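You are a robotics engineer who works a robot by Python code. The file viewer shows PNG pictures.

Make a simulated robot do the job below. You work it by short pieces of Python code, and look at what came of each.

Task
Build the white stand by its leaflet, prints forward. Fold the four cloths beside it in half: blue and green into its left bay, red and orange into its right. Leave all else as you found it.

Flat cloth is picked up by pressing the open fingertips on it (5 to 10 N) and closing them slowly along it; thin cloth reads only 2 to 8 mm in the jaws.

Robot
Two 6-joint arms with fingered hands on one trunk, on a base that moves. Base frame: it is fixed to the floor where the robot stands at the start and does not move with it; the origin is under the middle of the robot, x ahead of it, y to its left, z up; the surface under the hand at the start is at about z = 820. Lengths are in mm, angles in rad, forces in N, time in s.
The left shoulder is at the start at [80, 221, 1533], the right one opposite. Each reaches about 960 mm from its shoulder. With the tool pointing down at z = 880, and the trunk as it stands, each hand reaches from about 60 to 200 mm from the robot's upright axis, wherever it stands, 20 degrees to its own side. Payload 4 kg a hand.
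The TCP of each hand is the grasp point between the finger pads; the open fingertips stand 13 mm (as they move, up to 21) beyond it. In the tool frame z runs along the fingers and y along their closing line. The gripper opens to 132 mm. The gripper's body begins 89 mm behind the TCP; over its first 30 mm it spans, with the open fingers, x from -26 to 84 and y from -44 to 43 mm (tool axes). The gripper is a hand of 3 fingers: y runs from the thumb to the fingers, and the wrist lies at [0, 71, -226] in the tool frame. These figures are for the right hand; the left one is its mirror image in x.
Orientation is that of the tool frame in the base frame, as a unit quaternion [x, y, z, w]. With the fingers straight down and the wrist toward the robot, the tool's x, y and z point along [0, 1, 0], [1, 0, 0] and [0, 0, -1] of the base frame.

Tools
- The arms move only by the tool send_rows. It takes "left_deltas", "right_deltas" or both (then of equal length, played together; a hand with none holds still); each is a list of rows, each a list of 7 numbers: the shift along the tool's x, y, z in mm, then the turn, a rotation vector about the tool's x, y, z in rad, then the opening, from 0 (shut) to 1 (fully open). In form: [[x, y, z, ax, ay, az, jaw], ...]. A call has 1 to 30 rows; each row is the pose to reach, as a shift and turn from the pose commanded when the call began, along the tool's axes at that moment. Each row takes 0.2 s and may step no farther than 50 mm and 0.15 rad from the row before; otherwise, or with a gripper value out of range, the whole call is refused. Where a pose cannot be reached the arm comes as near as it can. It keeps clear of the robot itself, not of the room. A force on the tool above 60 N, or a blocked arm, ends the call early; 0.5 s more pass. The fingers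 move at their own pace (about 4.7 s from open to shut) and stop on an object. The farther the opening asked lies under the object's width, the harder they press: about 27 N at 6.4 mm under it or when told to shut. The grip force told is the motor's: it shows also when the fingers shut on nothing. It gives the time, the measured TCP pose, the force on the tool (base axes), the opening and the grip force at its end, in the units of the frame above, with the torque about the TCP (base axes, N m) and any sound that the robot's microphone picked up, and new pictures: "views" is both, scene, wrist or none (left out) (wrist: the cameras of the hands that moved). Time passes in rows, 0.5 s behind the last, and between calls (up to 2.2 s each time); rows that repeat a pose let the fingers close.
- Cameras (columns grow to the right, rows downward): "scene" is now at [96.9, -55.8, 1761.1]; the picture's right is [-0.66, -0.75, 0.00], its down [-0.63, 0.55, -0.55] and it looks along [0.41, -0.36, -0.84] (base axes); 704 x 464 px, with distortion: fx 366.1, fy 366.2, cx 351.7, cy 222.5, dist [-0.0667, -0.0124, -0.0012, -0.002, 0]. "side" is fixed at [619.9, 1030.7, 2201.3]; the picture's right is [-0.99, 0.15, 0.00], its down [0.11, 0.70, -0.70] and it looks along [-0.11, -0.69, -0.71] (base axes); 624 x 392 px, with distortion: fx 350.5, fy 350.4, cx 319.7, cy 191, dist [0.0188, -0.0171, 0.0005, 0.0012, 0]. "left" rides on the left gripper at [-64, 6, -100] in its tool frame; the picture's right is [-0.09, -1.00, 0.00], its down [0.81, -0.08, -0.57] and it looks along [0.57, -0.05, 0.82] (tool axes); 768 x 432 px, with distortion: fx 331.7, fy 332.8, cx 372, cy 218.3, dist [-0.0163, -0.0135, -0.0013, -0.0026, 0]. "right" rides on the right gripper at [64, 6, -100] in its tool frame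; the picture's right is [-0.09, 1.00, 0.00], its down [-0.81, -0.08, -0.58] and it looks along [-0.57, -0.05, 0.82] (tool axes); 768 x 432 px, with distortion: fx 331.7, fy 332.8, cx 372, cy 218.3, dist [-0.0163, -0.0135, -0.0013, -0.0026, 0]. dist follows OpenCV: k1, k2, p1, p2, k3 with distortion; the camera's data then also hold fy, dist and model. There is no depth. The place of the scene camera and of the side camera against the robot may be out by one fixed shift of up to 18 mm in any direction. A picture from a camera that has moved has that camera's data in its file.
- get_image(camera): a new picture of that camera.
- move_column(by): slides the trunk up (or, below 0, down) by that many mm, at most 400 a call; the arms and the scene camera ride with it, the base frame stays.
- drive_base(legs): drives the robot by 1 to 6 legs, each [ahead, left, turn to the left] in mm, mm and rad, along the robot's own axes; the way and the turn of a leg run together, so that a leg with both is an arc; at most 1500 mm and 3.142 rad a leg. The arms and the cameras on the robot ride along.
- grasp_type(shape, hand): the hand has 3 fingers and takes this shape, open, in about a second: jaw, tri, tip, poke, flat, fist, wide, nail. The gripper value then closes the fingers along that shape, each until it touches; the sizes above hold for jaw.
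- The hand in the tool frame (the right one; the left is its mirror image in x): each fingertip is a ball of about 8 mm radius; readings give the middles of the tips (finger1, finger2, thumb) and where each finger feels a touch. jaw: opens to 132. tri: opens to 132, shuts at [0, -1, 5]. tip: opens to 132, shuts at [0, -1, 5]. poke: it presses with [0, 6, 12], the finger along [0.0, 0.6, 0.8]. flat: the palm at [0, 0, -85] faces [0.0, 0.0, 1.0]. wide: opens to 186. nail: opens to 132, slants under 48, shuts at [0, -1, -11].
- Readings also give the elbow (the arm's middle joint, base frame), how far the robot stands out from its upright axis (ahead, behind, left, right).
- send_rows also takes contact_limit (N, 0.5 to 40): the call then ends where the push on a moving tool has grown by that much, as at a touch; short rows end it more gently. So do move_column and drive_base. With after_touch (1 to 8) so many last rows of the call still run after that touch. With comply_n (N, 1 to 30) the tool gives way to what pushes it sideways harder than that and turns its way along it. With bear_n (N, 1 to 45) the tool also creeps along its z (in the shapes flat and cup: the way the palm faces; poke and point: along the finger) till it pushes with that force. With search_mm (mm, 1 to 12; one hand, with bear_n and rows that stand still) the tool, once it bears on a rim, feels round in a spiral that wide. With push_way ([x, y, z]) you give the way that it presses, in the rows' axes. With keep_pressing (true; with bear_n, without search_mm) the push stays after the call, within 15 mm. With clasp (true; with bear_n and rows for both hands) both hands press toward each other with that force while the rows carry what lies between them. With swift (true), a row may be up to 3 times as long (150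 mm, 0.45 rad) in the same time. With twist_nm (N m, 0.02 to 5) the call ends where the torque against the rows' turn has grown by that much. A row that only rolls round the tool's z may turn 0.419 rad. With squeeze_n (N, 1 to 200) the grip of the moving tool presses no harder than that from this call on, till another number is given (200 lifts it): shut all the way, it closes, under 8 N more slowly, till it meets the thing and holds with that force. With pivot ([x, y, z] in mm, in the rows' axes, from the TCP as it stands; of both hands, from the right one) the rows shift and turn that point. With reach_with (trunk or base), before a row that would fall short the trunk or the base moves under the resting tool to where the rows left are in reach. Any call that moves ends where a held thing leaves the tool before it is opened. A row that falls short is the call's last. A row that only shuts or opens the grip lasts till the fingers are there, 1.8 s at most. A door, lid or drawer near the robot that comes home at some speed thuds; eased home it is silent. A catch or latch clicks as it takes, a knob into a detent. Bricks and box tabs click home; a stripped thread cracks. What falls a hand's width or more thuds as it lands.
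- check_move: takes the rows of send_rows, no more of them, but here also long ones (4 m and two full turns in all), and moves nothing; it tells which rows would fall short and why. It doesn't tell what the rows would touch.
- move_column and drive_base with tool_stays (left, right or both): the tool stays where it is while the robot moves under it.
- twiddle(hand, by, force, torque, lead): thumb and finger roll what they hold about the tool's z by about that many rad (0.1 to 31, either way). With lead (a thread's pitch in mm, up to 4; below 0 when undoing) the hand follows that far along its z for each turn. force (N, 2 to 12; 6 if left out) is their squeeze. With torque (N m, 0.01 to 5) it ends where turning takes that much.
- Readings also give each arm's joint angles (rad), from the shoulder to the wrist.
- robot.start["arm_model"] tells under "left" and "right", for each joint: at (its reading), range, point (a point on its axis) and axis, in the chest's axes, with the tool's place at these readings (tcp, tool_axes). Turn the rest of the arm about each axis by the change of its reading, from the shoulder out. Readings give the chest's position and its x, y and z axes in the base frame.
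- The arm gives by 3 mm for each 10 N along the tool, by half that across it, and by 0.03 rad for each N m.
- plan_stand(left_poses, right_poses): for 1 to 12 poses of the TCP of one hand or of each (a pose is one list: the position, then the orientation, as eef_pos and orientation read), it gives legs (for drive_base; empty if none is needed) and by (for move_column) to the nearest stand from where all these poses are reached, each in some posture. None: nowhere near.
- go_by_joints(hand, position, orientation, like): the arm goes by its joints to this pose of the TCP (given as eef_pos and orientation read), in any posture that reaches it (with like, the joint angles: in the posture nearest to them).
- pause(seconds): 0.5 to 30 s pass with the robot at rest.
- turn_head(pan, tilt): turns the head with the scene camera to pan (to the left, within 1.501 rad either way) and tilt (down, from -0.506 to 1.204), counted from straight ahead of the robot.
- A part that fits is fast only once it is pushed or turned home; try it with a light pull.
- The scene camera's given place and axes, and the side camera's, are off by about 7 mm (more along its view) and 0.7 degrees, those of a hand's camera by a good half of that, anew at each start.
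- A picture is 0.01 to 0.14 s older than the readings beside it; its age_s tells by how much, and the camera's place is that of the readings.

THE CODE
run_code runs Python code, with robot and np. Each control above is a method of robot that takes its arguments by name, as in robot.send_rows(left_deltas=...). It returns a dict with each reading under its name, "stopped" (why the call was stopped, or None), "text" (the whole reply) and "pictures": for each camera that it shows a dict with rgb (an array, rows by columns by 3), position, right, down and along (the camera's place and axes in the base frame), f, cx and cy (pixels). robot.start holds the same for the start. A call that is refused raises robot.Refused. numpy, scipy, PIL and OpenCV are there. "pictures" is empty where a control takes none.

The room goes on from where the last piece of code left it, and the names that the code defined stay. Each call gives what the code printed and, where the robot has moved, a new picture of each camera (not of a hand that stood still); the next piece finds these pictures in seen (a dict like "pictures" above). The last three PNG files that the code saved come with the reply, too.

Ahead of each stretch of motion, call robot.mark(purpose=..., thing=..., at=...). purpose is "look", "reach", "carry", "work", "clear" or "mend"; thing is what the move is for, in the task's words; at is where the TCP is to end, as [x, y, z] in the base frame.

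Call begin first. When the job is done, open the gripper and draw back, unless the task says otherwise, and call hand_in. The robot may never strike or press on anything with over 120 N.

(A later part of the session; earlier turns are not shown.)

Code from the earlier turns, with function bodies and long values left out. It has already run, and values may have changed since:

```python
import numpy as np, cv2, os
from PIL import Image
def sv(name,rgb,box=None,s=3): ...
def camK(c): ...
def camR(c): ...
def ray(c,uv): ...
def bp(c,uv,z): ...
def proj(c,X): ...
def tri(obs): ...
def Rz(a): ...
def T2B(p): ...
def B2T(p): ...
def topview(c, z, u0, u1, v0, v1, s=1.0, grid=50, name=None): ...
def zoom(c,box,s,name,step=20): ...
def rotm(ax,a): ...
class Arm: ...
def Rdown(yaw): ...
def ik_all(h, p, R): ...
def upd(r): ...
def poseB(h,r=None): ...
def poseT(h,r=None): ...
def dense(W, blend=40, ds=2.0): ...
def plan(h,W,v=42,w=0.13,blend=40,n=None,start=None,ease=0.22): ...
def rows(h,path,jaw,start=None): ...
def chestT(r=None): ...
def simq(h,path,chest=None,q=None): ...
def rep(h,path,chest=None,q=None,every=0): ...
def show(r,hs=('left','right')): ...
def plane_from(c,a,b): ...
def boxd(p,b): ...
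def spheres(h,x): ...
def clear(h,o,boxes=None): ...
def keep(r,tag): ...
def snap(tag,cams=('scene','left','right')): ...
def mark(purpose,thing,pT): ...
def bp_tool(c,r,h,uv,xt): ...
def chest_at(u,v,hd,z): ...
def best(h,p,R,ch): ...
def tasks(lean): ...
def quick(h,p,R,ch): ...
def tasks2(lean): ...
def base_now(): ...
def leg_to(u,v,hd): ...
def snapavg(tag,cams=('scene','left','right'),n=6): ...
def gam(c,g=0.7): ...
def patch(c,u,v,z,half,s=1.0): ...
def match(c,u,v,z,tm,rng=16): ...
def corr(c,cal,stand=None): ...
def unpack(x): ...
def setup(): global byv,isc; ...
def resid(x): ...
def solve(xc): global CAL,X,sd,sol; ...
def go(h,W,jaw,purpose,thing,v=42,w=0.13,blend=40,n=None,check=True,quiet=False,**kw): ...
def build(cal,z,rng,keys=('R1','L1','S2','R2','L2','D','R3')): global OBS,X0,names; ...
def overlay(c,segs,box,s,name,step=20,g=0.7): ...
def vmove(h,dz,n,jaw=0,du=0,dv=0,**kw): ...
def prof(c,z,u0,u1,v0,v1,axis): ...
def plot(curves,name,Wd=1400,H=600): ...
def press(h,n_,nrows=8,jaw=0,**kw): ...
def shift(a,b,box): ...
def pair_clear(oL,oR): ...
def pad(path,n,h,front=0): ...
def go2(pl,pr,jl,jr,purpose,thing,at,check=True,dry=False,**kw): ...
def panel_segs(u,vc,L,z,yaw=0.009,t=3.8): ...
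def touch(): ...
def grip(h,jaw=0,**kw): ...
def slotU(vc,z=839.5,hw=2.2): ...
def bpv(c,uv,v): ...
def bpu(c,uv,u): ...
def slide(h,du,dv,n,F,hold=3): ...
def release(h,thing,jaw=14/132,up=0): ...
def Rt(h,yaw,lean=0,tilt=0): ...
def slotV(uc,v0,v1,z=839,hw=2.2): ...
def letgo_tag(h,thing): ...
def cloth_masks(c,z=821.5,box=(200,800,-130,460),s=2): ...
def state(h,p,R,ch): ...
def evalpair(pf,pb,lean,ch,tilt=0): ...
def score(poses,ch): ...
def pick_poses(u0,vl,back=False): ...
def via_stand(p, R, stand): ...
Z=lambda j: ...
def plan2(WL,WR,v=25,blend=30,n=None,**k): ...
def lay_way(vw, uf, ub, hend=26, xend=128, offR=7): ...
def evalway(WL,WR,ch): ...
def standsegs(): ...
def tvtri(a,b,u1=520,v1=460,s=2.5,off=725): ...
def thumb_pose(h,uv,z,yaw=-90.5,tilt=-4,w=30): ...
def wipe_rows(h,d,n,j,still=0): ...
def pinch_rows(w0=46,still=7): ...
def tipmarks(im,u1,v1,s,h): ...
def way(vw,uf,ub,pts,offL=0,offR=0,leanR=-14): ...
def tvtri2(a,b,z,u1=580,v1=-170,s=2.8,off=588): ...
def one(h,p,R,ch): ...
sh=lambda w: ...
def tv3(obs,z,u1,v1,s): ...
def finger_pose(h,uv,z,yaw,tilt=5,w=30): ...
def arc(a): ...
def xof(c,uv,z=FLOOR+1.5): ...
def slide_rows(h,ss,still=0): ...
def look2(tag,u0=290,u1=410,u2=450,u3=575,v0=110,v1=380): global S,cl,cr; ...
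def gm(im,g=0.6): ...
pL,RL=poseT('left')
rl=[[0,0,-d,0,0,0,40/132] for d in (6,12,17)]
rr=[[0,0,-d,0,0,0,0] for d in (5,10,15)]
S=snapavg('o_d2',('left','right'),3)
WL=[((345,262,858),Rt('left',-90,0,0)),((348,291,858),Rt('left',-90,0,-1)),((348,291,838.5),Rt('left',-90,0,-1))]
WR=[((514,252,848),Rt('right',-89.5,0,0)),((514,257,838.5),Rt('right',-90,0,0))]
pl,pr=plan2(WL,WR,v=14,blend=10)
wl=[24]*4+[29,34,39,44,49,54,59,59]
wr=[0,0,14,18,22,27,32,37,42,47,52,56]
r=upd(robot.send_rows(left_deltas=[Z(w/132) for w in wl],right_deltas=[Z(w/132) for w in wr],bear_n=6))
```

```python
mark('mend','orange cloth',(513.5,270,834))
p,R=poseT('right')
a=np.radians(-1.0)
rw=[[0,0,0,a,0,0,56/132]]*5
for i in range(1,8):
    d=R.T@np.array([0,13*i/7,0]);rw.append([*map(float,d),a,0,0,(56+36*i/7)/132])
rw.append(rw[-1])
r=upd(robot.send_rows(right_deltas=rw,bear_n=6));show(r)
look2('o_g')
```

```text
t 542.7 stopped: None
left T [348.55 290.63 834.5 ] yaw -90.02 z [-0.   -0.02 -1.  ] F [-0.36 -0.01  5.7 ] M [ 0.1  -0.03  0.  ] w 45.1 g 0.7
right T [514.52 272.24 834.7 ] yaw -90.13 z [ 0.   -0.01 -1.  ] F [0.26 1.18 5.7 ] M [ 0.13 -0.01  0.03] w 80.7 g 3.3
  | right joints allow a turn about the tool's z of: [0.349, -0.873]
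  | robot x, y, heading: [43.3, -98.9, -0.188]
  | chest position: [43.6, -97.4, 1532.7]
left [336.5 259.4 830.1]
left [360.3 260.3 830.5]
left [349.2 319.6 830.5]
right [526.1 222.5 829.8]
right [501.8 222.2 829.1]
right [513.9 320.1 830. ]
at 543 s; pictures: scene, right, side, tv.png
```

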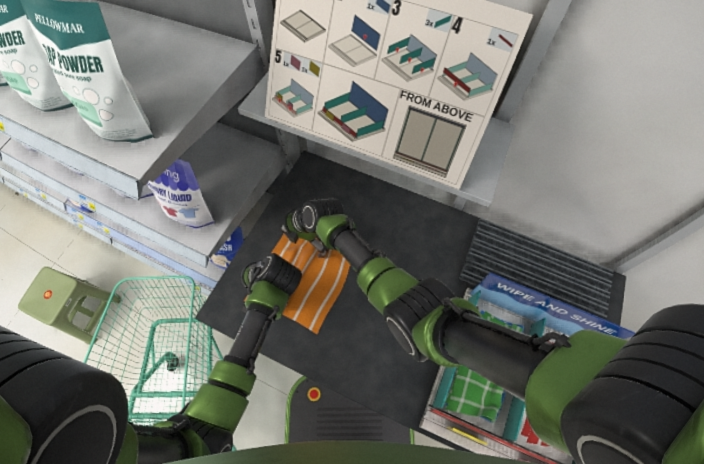

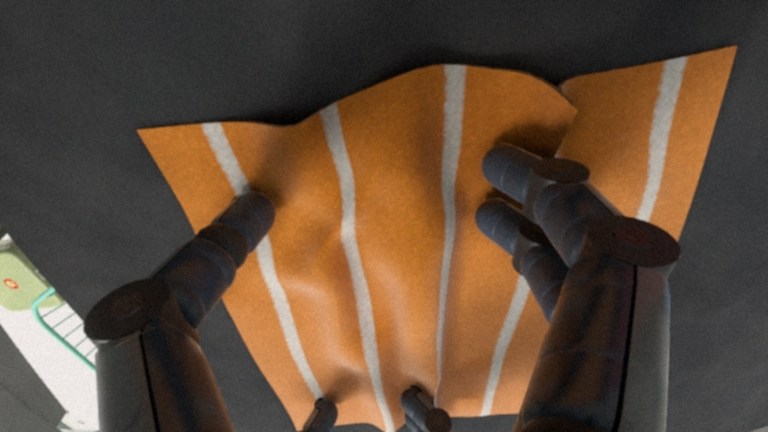

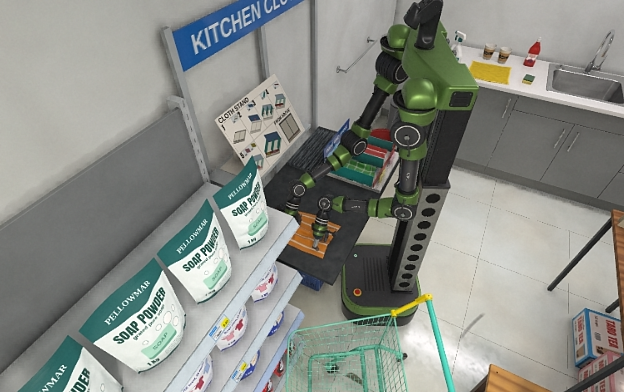

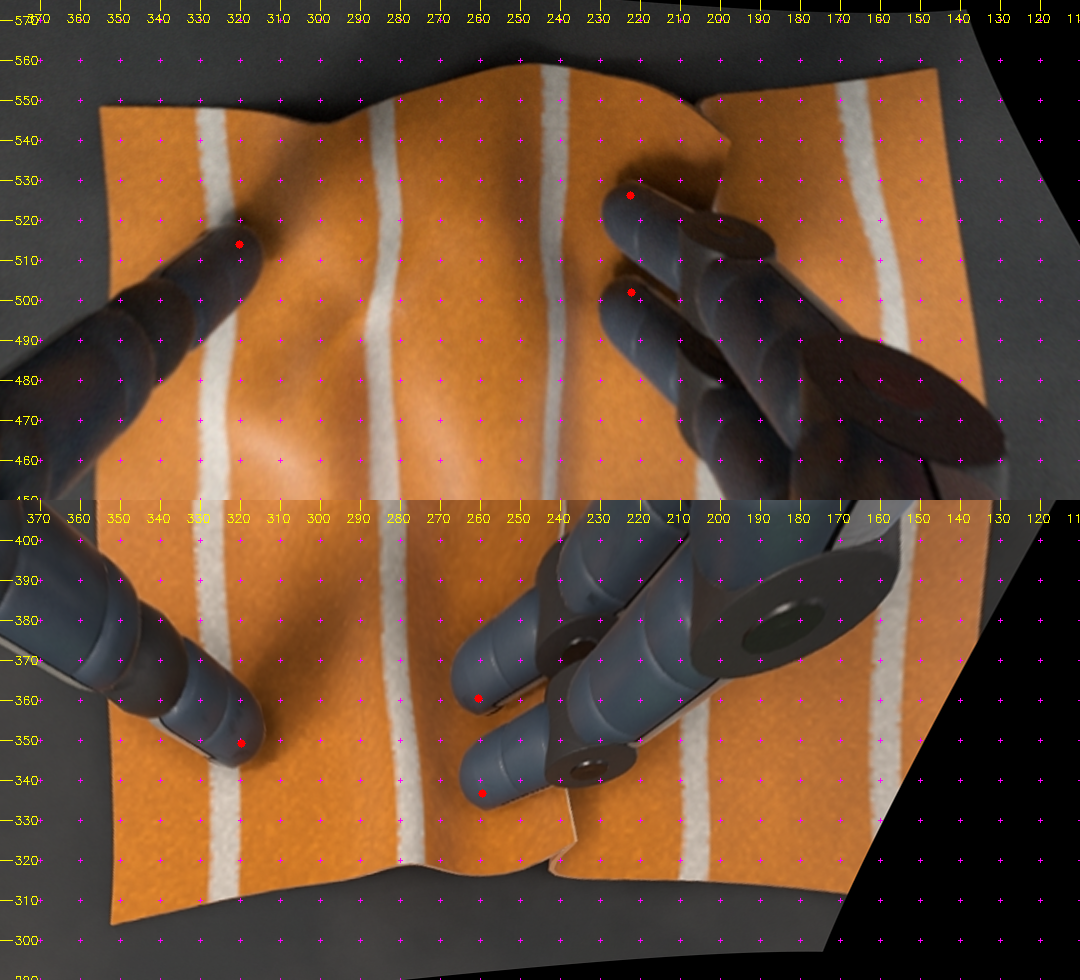

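```python
WL=[((348,291,860),Rt('left',-90,0,-1)),((346,243,860),Rt('left',-90,0,0)),((346,242.5,846),Rt('left',-90,0,0))]
WR=[((514,272,858),Rt('right',-90,0,0)),((506,245,858),Rt('right',-90,0,0)),((506,245,844),Rt('right',-90,0,0))]
pl,pr=plan2(WL,WR,v=13,blend=8)
n=len(pl);print(n,[round(p[2]) for p,R in pl],[round(p[2]) for p,R in pr])
jl=np.interp(np.arange(n),[0,2,n-3],[45,45,24])/132
jr=np.interp(np.arange(n),[0,1,2,n-1],[80,80,70,37])/132
print((jl*132).round(),(jr*132).round())
r=go2(pl,pr,jl,jr,'reach','orange cloth',(346,242.5,846))
look2('o_h')
```

```text
9 [838, 847, 858, 860, 860, 860, 858, 849, 846] [837, 844, 852, 858, 858, 858, 853, 846, 844]
[45. 45. 45. 40. 34. 29. 24. 24. 24.] [80. 80. 70. 64. 59. 54. 48. 42. 37.]
left 9 rows; err 0.0001 min margins [1.4  0.9  0.85 2.16 0.51 1.38] max dq 0.04651333019545267 end q [-0.47 -0.25  1.67 -0.7  -1.47 -1.45]
right 9 rows; err 0.0001 min margins [1.28 1.43 0.83 2.34 1.18 0.65] max dq 0.05556216555498672 end q [-0.57  0.29  1.06  0.5  -0.79  2.32]
left clearance {'goods': (145, 1, 18)}
right clearance {'leafshelf': (68, 3, 12), 'leaf1': (114, 3, 12)}
between arms 43
t 545.6 stopped: None
left T [345.88 242.73 843.8 ] yaw -89.91 z [ 0. -0. -1.] F [-0.6  -0.19  0.1 ] M [ 0.04 -0.07 -0.02] w 22.7 g 0.0
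right T [505.51 243.45 840.9 ] yaw -90.02 z [-0.   -0.01 -1.  ] F [0.54 0.27 0.1 ] M [-0.05  0.09  0.02] w 35.1 g 0.2
  | left joints allow a turn about the tool's z of: [1.222, -1.047]
  | right joints allow a turn about the tool's z of: [0.349, -1.396]
  | robot x, y, heading: [43.3, -98.9, -0.188]
  | chest position: [44.5, -97.7, 1532.6]
left [333.1 222.9 838.8]
left [358.9 222.6 838.4]
left [346.3 263.5 839.7]
right [517.6 217.1 835.2]
right [493.5 218.3 835.8]
right [504.4 268.  837.8]
at 546 s; pictures: scene, right, left, side, tv.png
```

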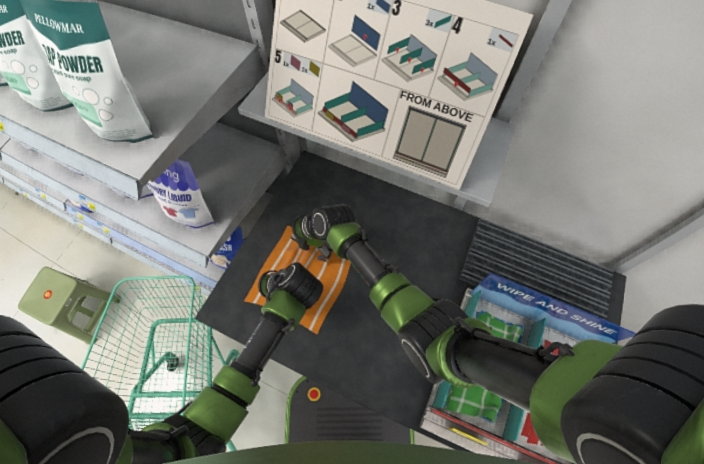

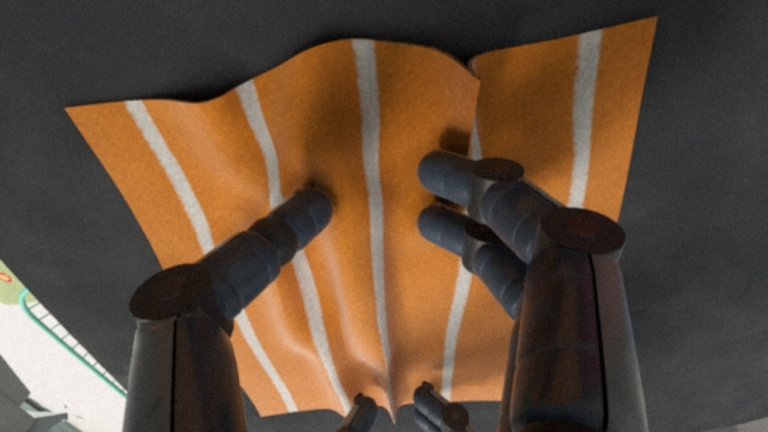

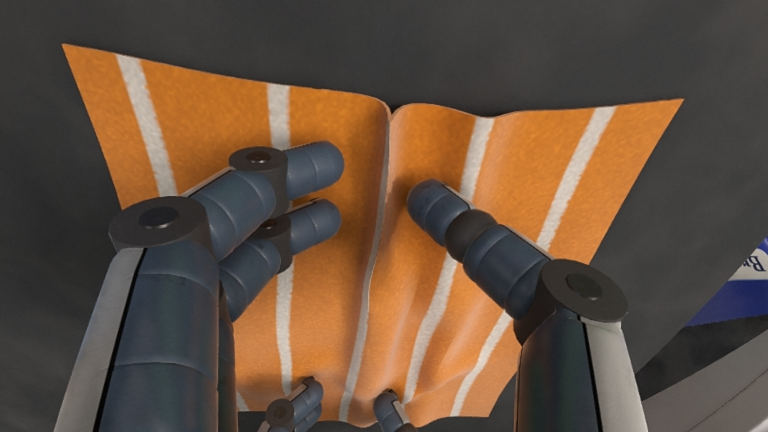

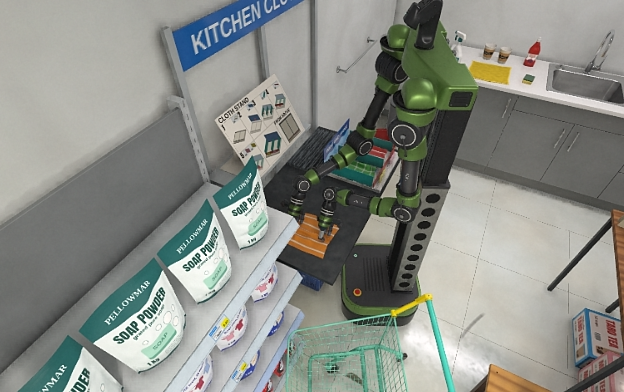

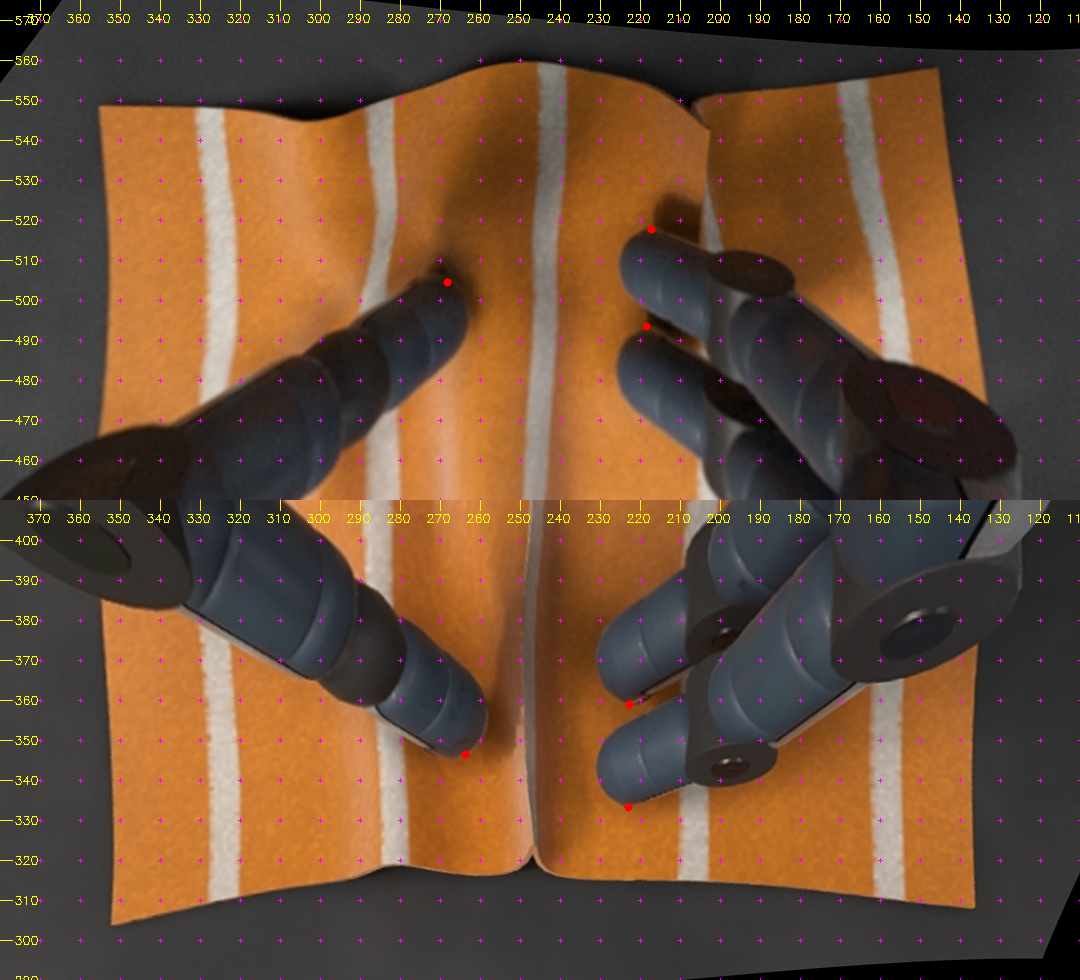

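```python
mark('reach','orange cloth',(346,246,834))
p,R=poseT('left')
d=R.T@np.array([0,3.2,0])
def rowL(z,w): return [float(d[0]),float(d[1]),float(z),0,0,0,w/132]
rw=[rowL(2,24),rowL(4,24)]+[rowL(4,24)]*4+[rowL(4,w) for w in (19,14,0,0,0)]
r=upd(robot.send_rows(left_deltas=rw,bear_n=6));show(r)
look2('o_i')
S=snapavg('o_i2',('left',),3)
Image.fromarray(S['left']['rgb']).resize((1536,864),Image.LANCZOS).save('l.png')
```

```text
t 548.9 stopped: None
left T [346.22 244.82 831.7 ] yaw -90.02 z [ 0. -0. -1.] F [-1.33 -3.44  6.  ] M [-0.09 -0.06  0.01] w 10.5 g 27.4
right T [505.59 243.01 841.  ] yaw -90.02 z [-0. -0. -1.] F [0.71 0.39 0.3 ] M [-0.07  0.13  0.03] w 37.5 g 0.0
  | left joints allow a turn about the tool's z of: [1.222, -1.222]
  | robot x, y, heading: [43.3, -98.9, -0.188]
  | chest position: [43.8, -98.2, 1532.7]
left [333.6 238.  829.4]
left [357.7 237.8 829.4]
left [345.9 249.6 833.5]
right [518.2 216.3 835.5]
right [493.3 217.3 836.1]
right [505.2 269.9 836.6]
at 549 s; pictures: scene, left, side, tv.png, l.png
```

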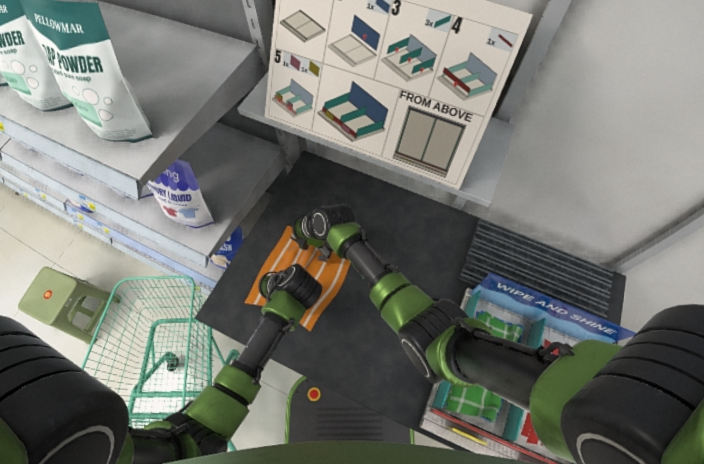

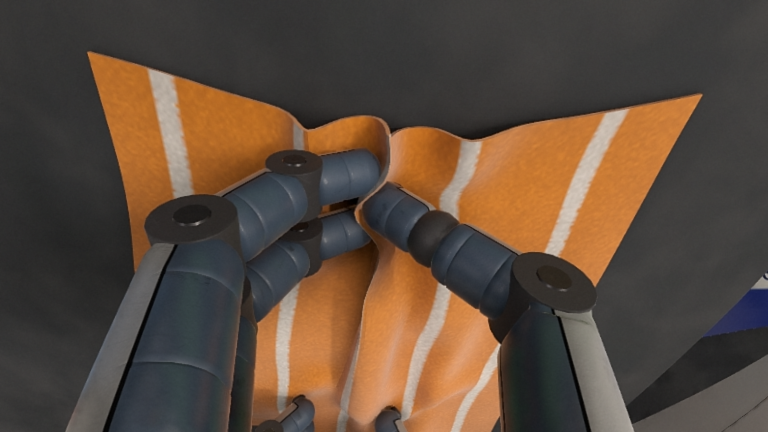

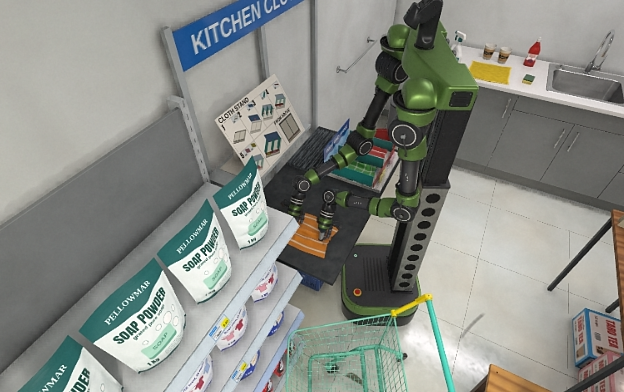

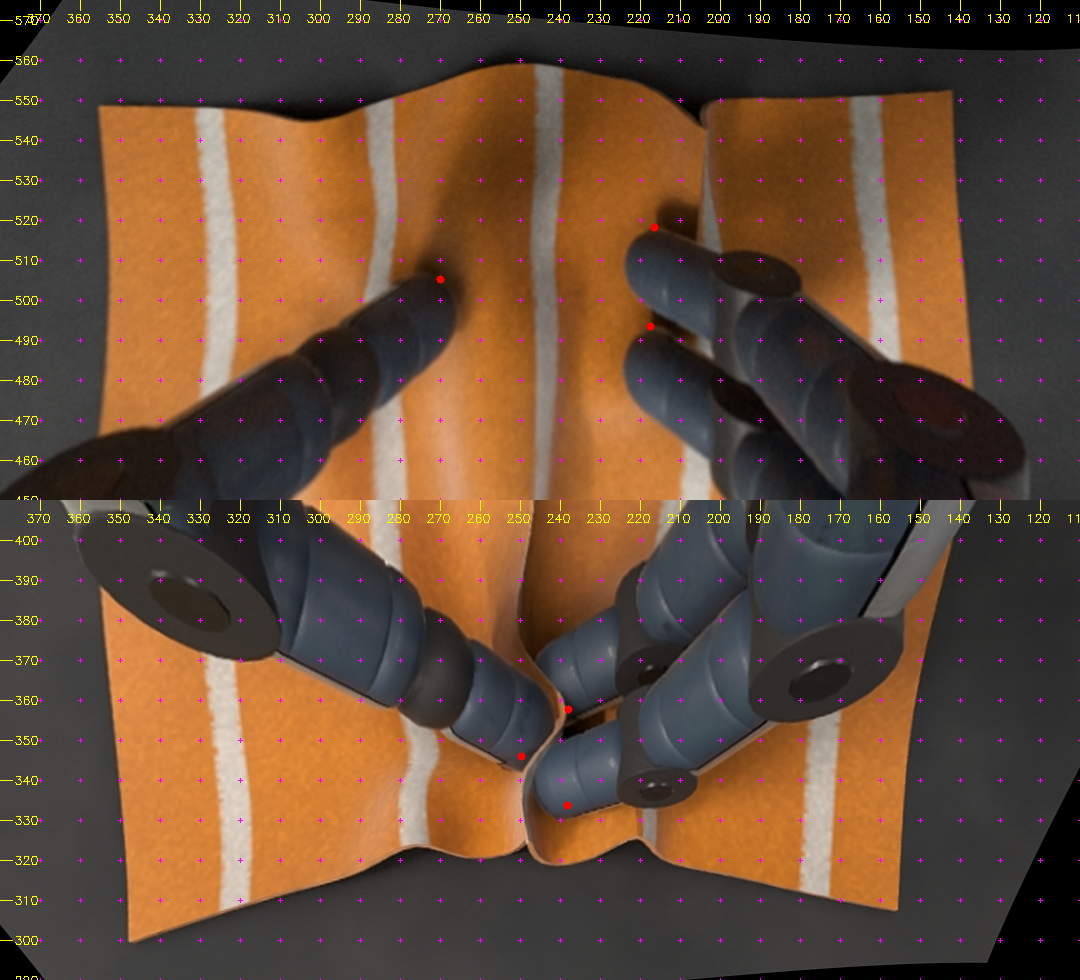

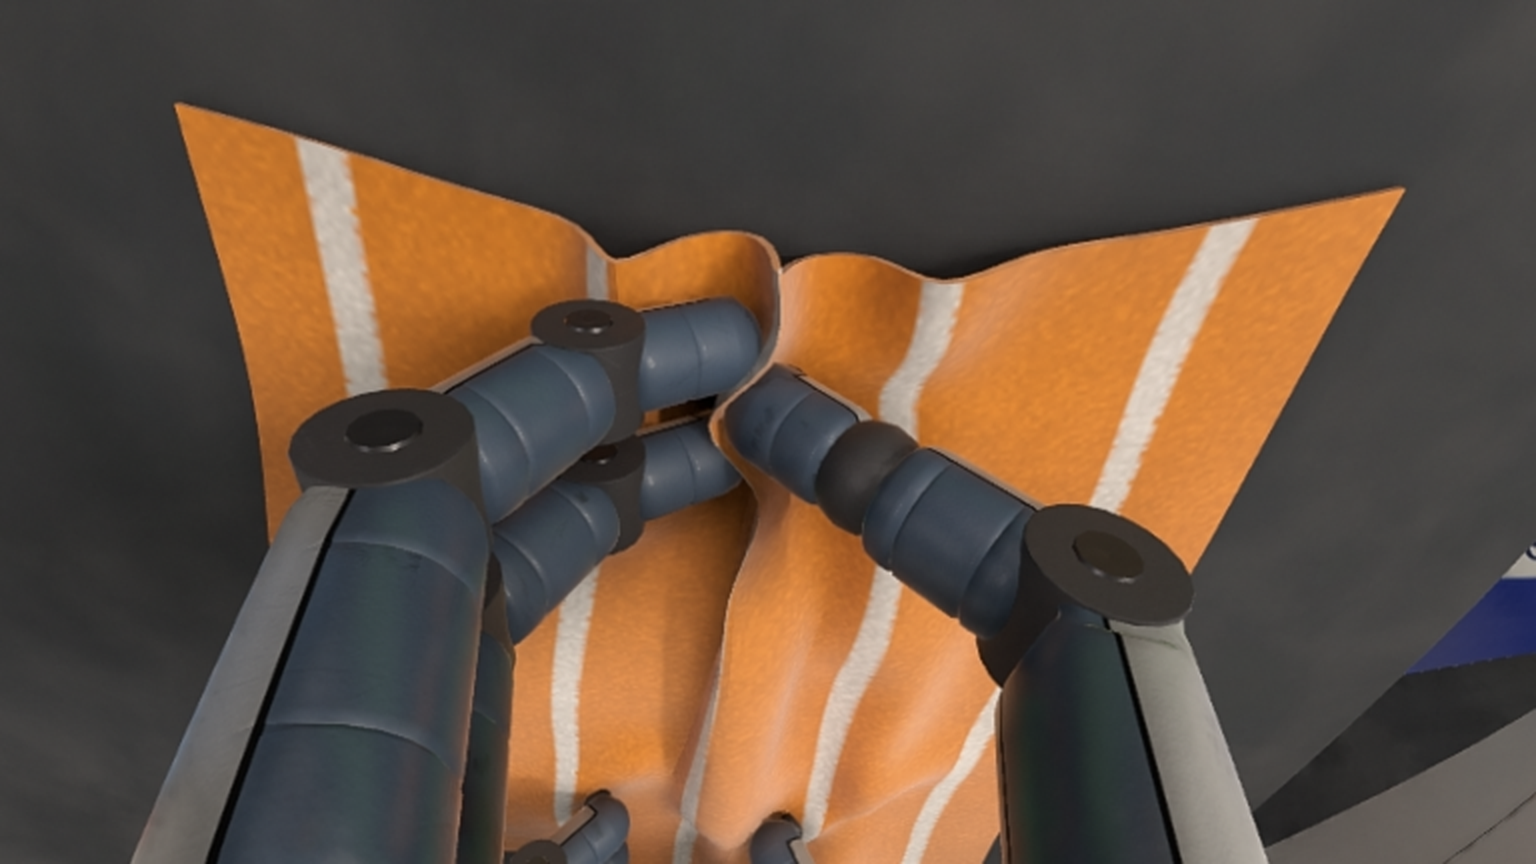

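```python
mark('reach','orange cloth',(502,245,834))
pr=plan('right',[((502,245.5,839.5),Rt('right',-90,0,-0.5))],n=2)
pl=plan('left',[((346,245,848),Rt('left',-90,0,0))],n=2)
r=upd(robot.send_rows(left_deltas=rows('left',pl,0),right_deltas=rows('right',pr,41/132)));show(r)
look2('o_j')
```

```text
t 549.7 stopped: None
left T [345.09 245.86 845.2 ] yaw -90.02 z [ 0. -0. -1.] F [-0.38 -0.15 -0.6 ] M [ 0.05 -0.06 -0.03] w 9.5 g 26.6
right T [502.07 245.65 839.4 ] yaw -90.02 z [ 0.   -0.01 -1.  ] F [0.65 0.47 0.  ] M [-0.07  0.11  0.02] w 40.8 g 0.0
  | left joints allow a turn about the tool's z of: [1.222, -1.047]
  | right joints allow a turn about the tool's z of: [0.349, -1.222]
  | robot x, y, heading: [43.3, -98.8, -0.188]
  | chest position: [44.3, -97.6, 1532.6]
left [332.5 239.1 842.9]
left [357.2 239.5 843.7]
left [344.8 250.7 847. ]
right [514.1 217.8 834.4]
right [489.9 217.6 834.7]
right [502.1 274.8 835.3]
at 550 s; pictures: scene, right, left, side, tv.png
```

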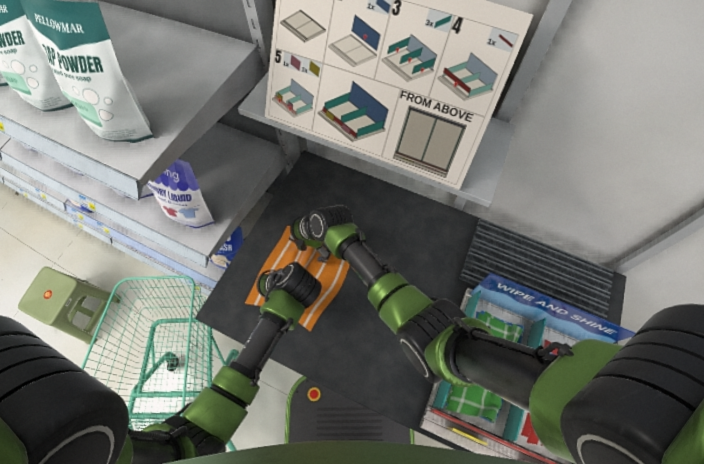

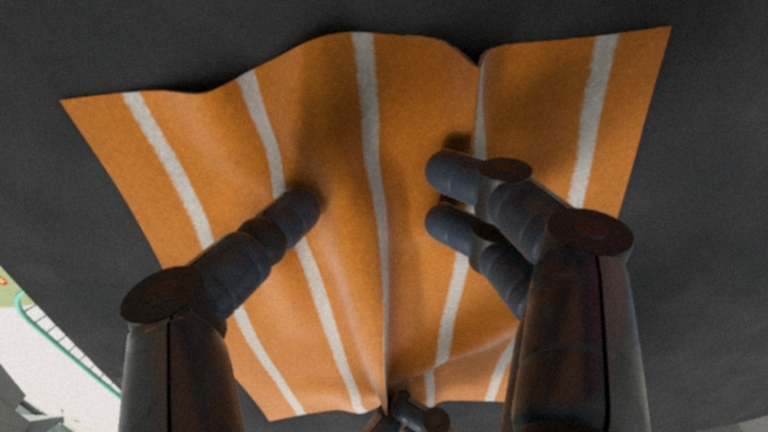

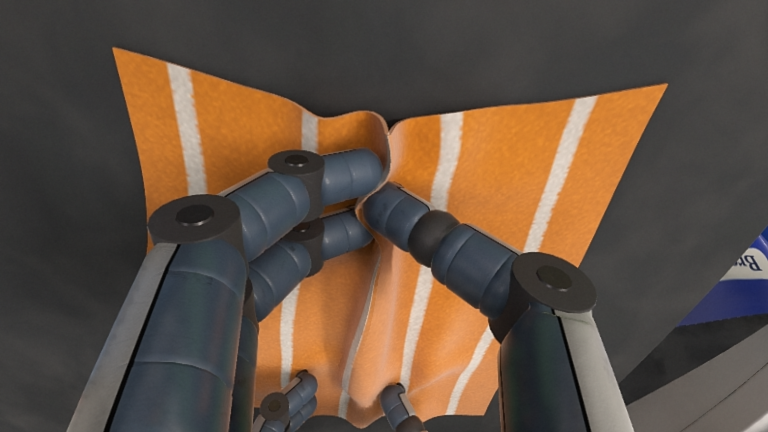

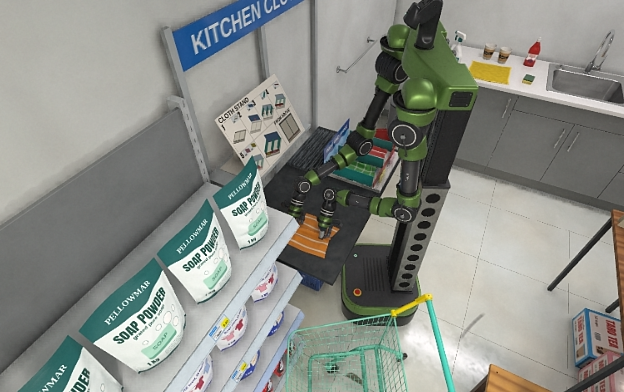

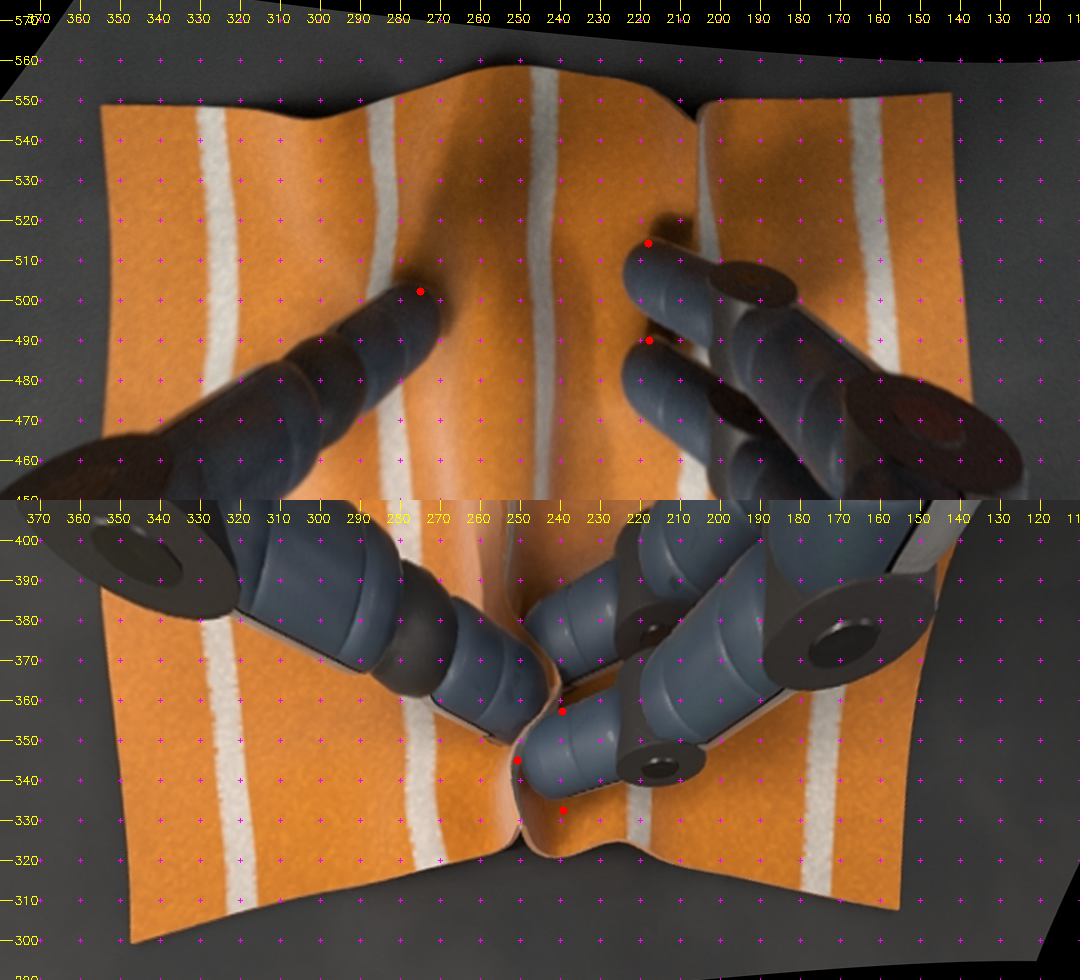

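```python
rw=[Z(41/132)]*6+[Z(w/132) for w in (37,33,29,25,21,17,14)]+[Z(0)]*3
r=upd(robot.send_rows(right_deltas=rw,bear_n=7));show(r)
look2('o_k')
S=snapavg('o_k2',('right',),3)
Image.fromarray(S['right']['rgb']).resize((1536,864),Image.LANCZOS).save('r.png')
```

```text
t 556.1 stopped: None
left T [344.89 245.46 846.2 ] yaw -90.02 z [ 0. -0. -1.] F [-0.12  0.16 -0.7 ] M [-0.02 -0.08 -0.04] w 9.5 g 26.9
right T [502.26 245.04 832.1 ] yaw -90.02 z [ 0.   -0.01 -1.  ] F [ 0.7  -2.33  6.6 ] M [-0.17  0.12  0.05] w 11.6 g 27.3
  | right joints allow a turn about the tool's z of: [0.349, -1.222]
  | robot x, y, heading: [43.3, -98.9, -0.188]
  | chest position: [43.5, -98.2, 1532.7]
left [332.3 238.7 843.9]
left [357.  239.1 844.7]
left [344.6 250.3 848. ]
right [513.6 237.3 830.5]
right [490.6 235.1 829.4]
right [501.6 249.8 832.8]
at 556 s; pictures: scene, right, side, tv.png, r.png
```

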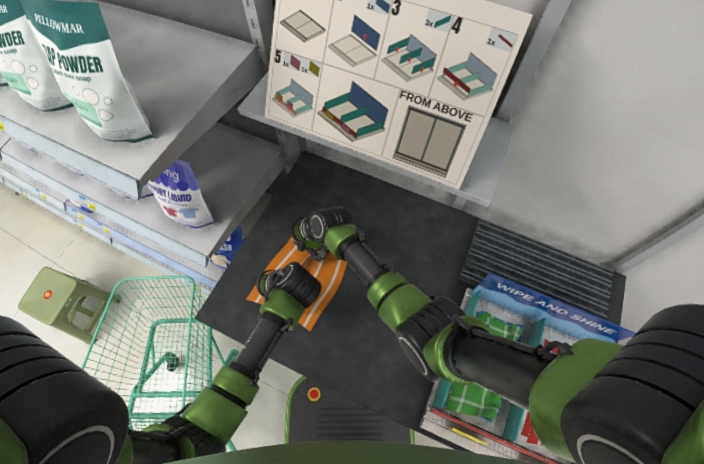

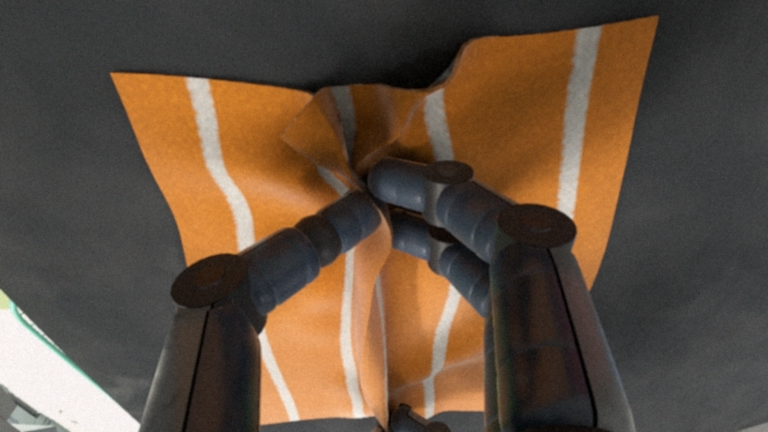

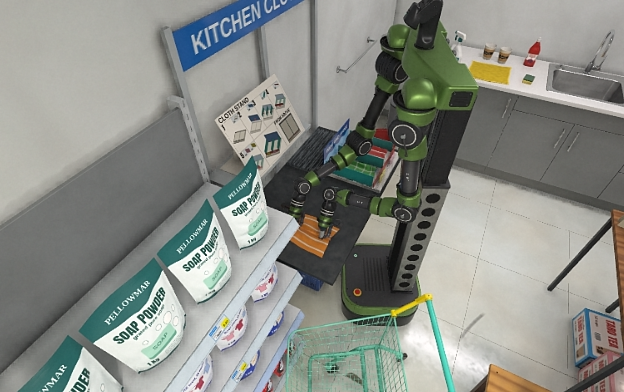

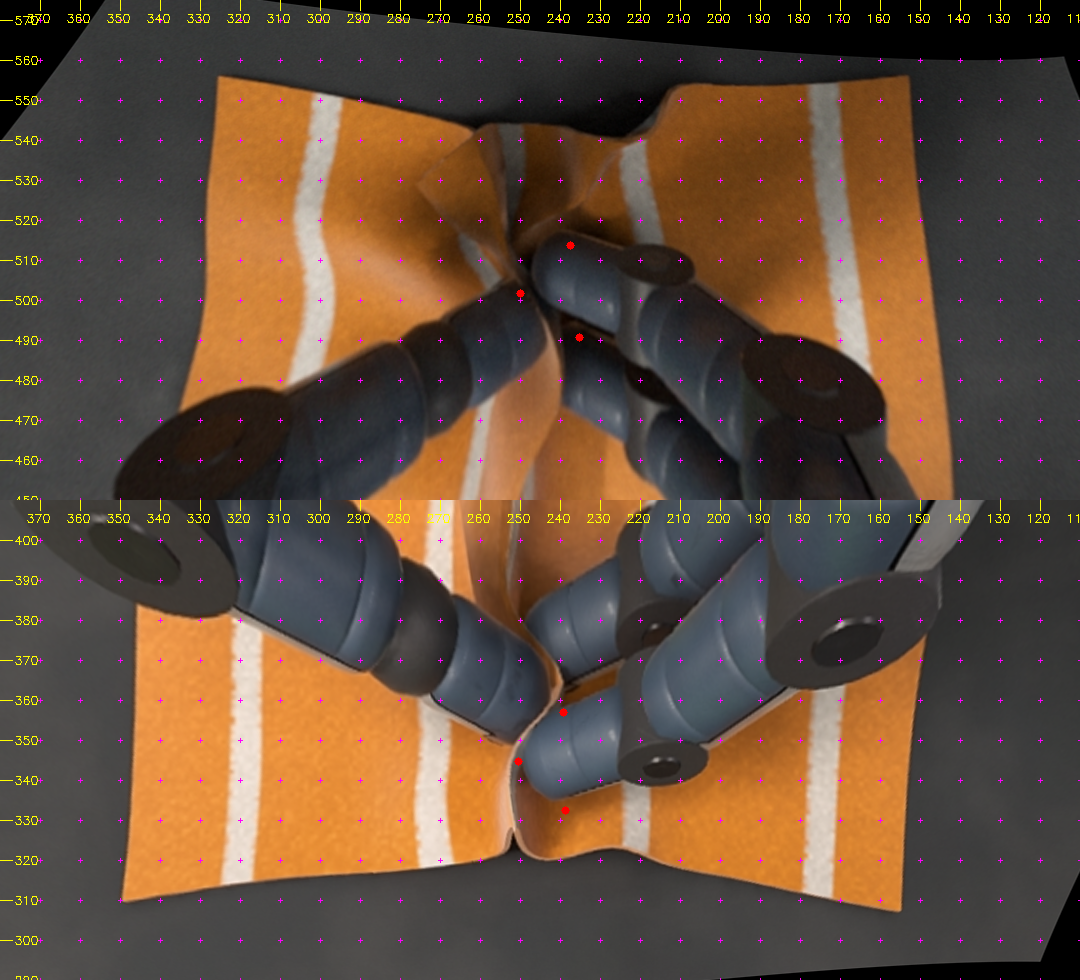

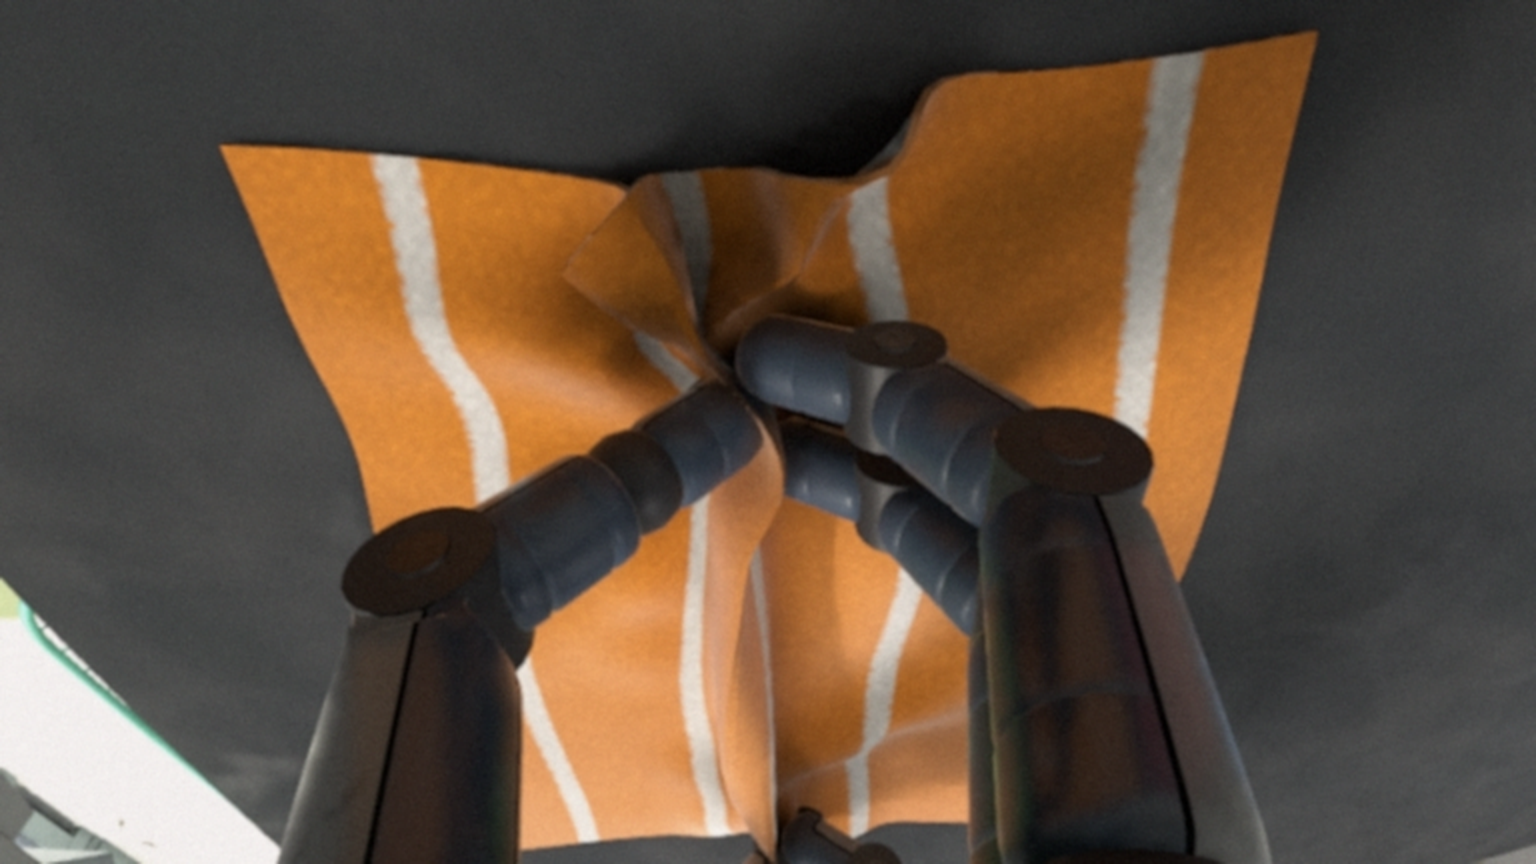

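```python
WL=[((343,245,870),Rt('left',-90.2,1,0)),((324,228,1028),Rt('left',-90.5,8,0))]
WR=[((501,245,866),Rt('right',-90.2,-1,0)),((483,227,1028),Rt('right',-90.5,-10,0))]
pl,pr=plan2(WL,WR,v=24,blend=20)
print(len(pl),[round(np.linalg.norm(a[0]-b[0]),1) for a,b in zip(pl,pr)])
r=go2(pl,pr,0,0,'work','orange cloth',(324,228,1028))
S=snapavg('o_l',('left','right'),3)
Image.fromarray(S['right']['rgb']).resize((1536,864),Image.LANCZOS).save('r.png')
Image.fromarray(S['left']['rgb']).resize((1536,864),Image.LANCZOS).save('l.png')
```

```text
11 [np.float64(158.1), np.float64(158.6), np.float64(159.3), np.float64(159.2), np.float64(159.1), np.float64(159.1), np.float64(159.0), np.float64(159.0), np.float64(159.0), np.float64(159.0), np.float64(159.0)]
left 11 rows; err 0.0001 min margins [1.33 0.75 0.25 2.14 0.23 1.36] max dq 0.07976922421364119 end q [-0.53 -0.4   2.31 -0.73 -1.78 -1.64]
right 11 rows; err 0.0000 min margins [1.19 1.28 0.77 2.37 0.78 0.37] max dq 0.11116153518764804 end q [-0.67  0.13  1.79  0.17 -1.23  2.63]
left clearance {}
right clearance {'leafshelf': (55, 10, 16), 'leaf1': (98, 10, 16)}
between arms 41
t 558.8 stopped: None
left T [ 325.06  228.35 1027.5 ] yaw -90.34 z [ 0.13 -0.   -0.99] F [-0.57 -0.41 -0.8 ] M [ 0.1  -0.2  -0.06] w 9.5 g 27.0
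right T [ 482.46  227.21 1025.4 ] yaw -90.41 z [ 0.17  0.   -0.98] F [-0.06  0.08 -0.7 ] M [0.01 0.04 0.01] w 9.5 g 27.7
  | left joints allow a turn about the tool's z of: [1.222, -0.349]
  | right joints allow a turn about the tool's z of: [0.175, -1.396]
  | robot x, y, heading: [43.3, -98.9, -0.188]
  | chest position: [44.0, -97.4, 1532.6]
at 560 s; pictures: scene, right, left, side, r.png, l.png
```

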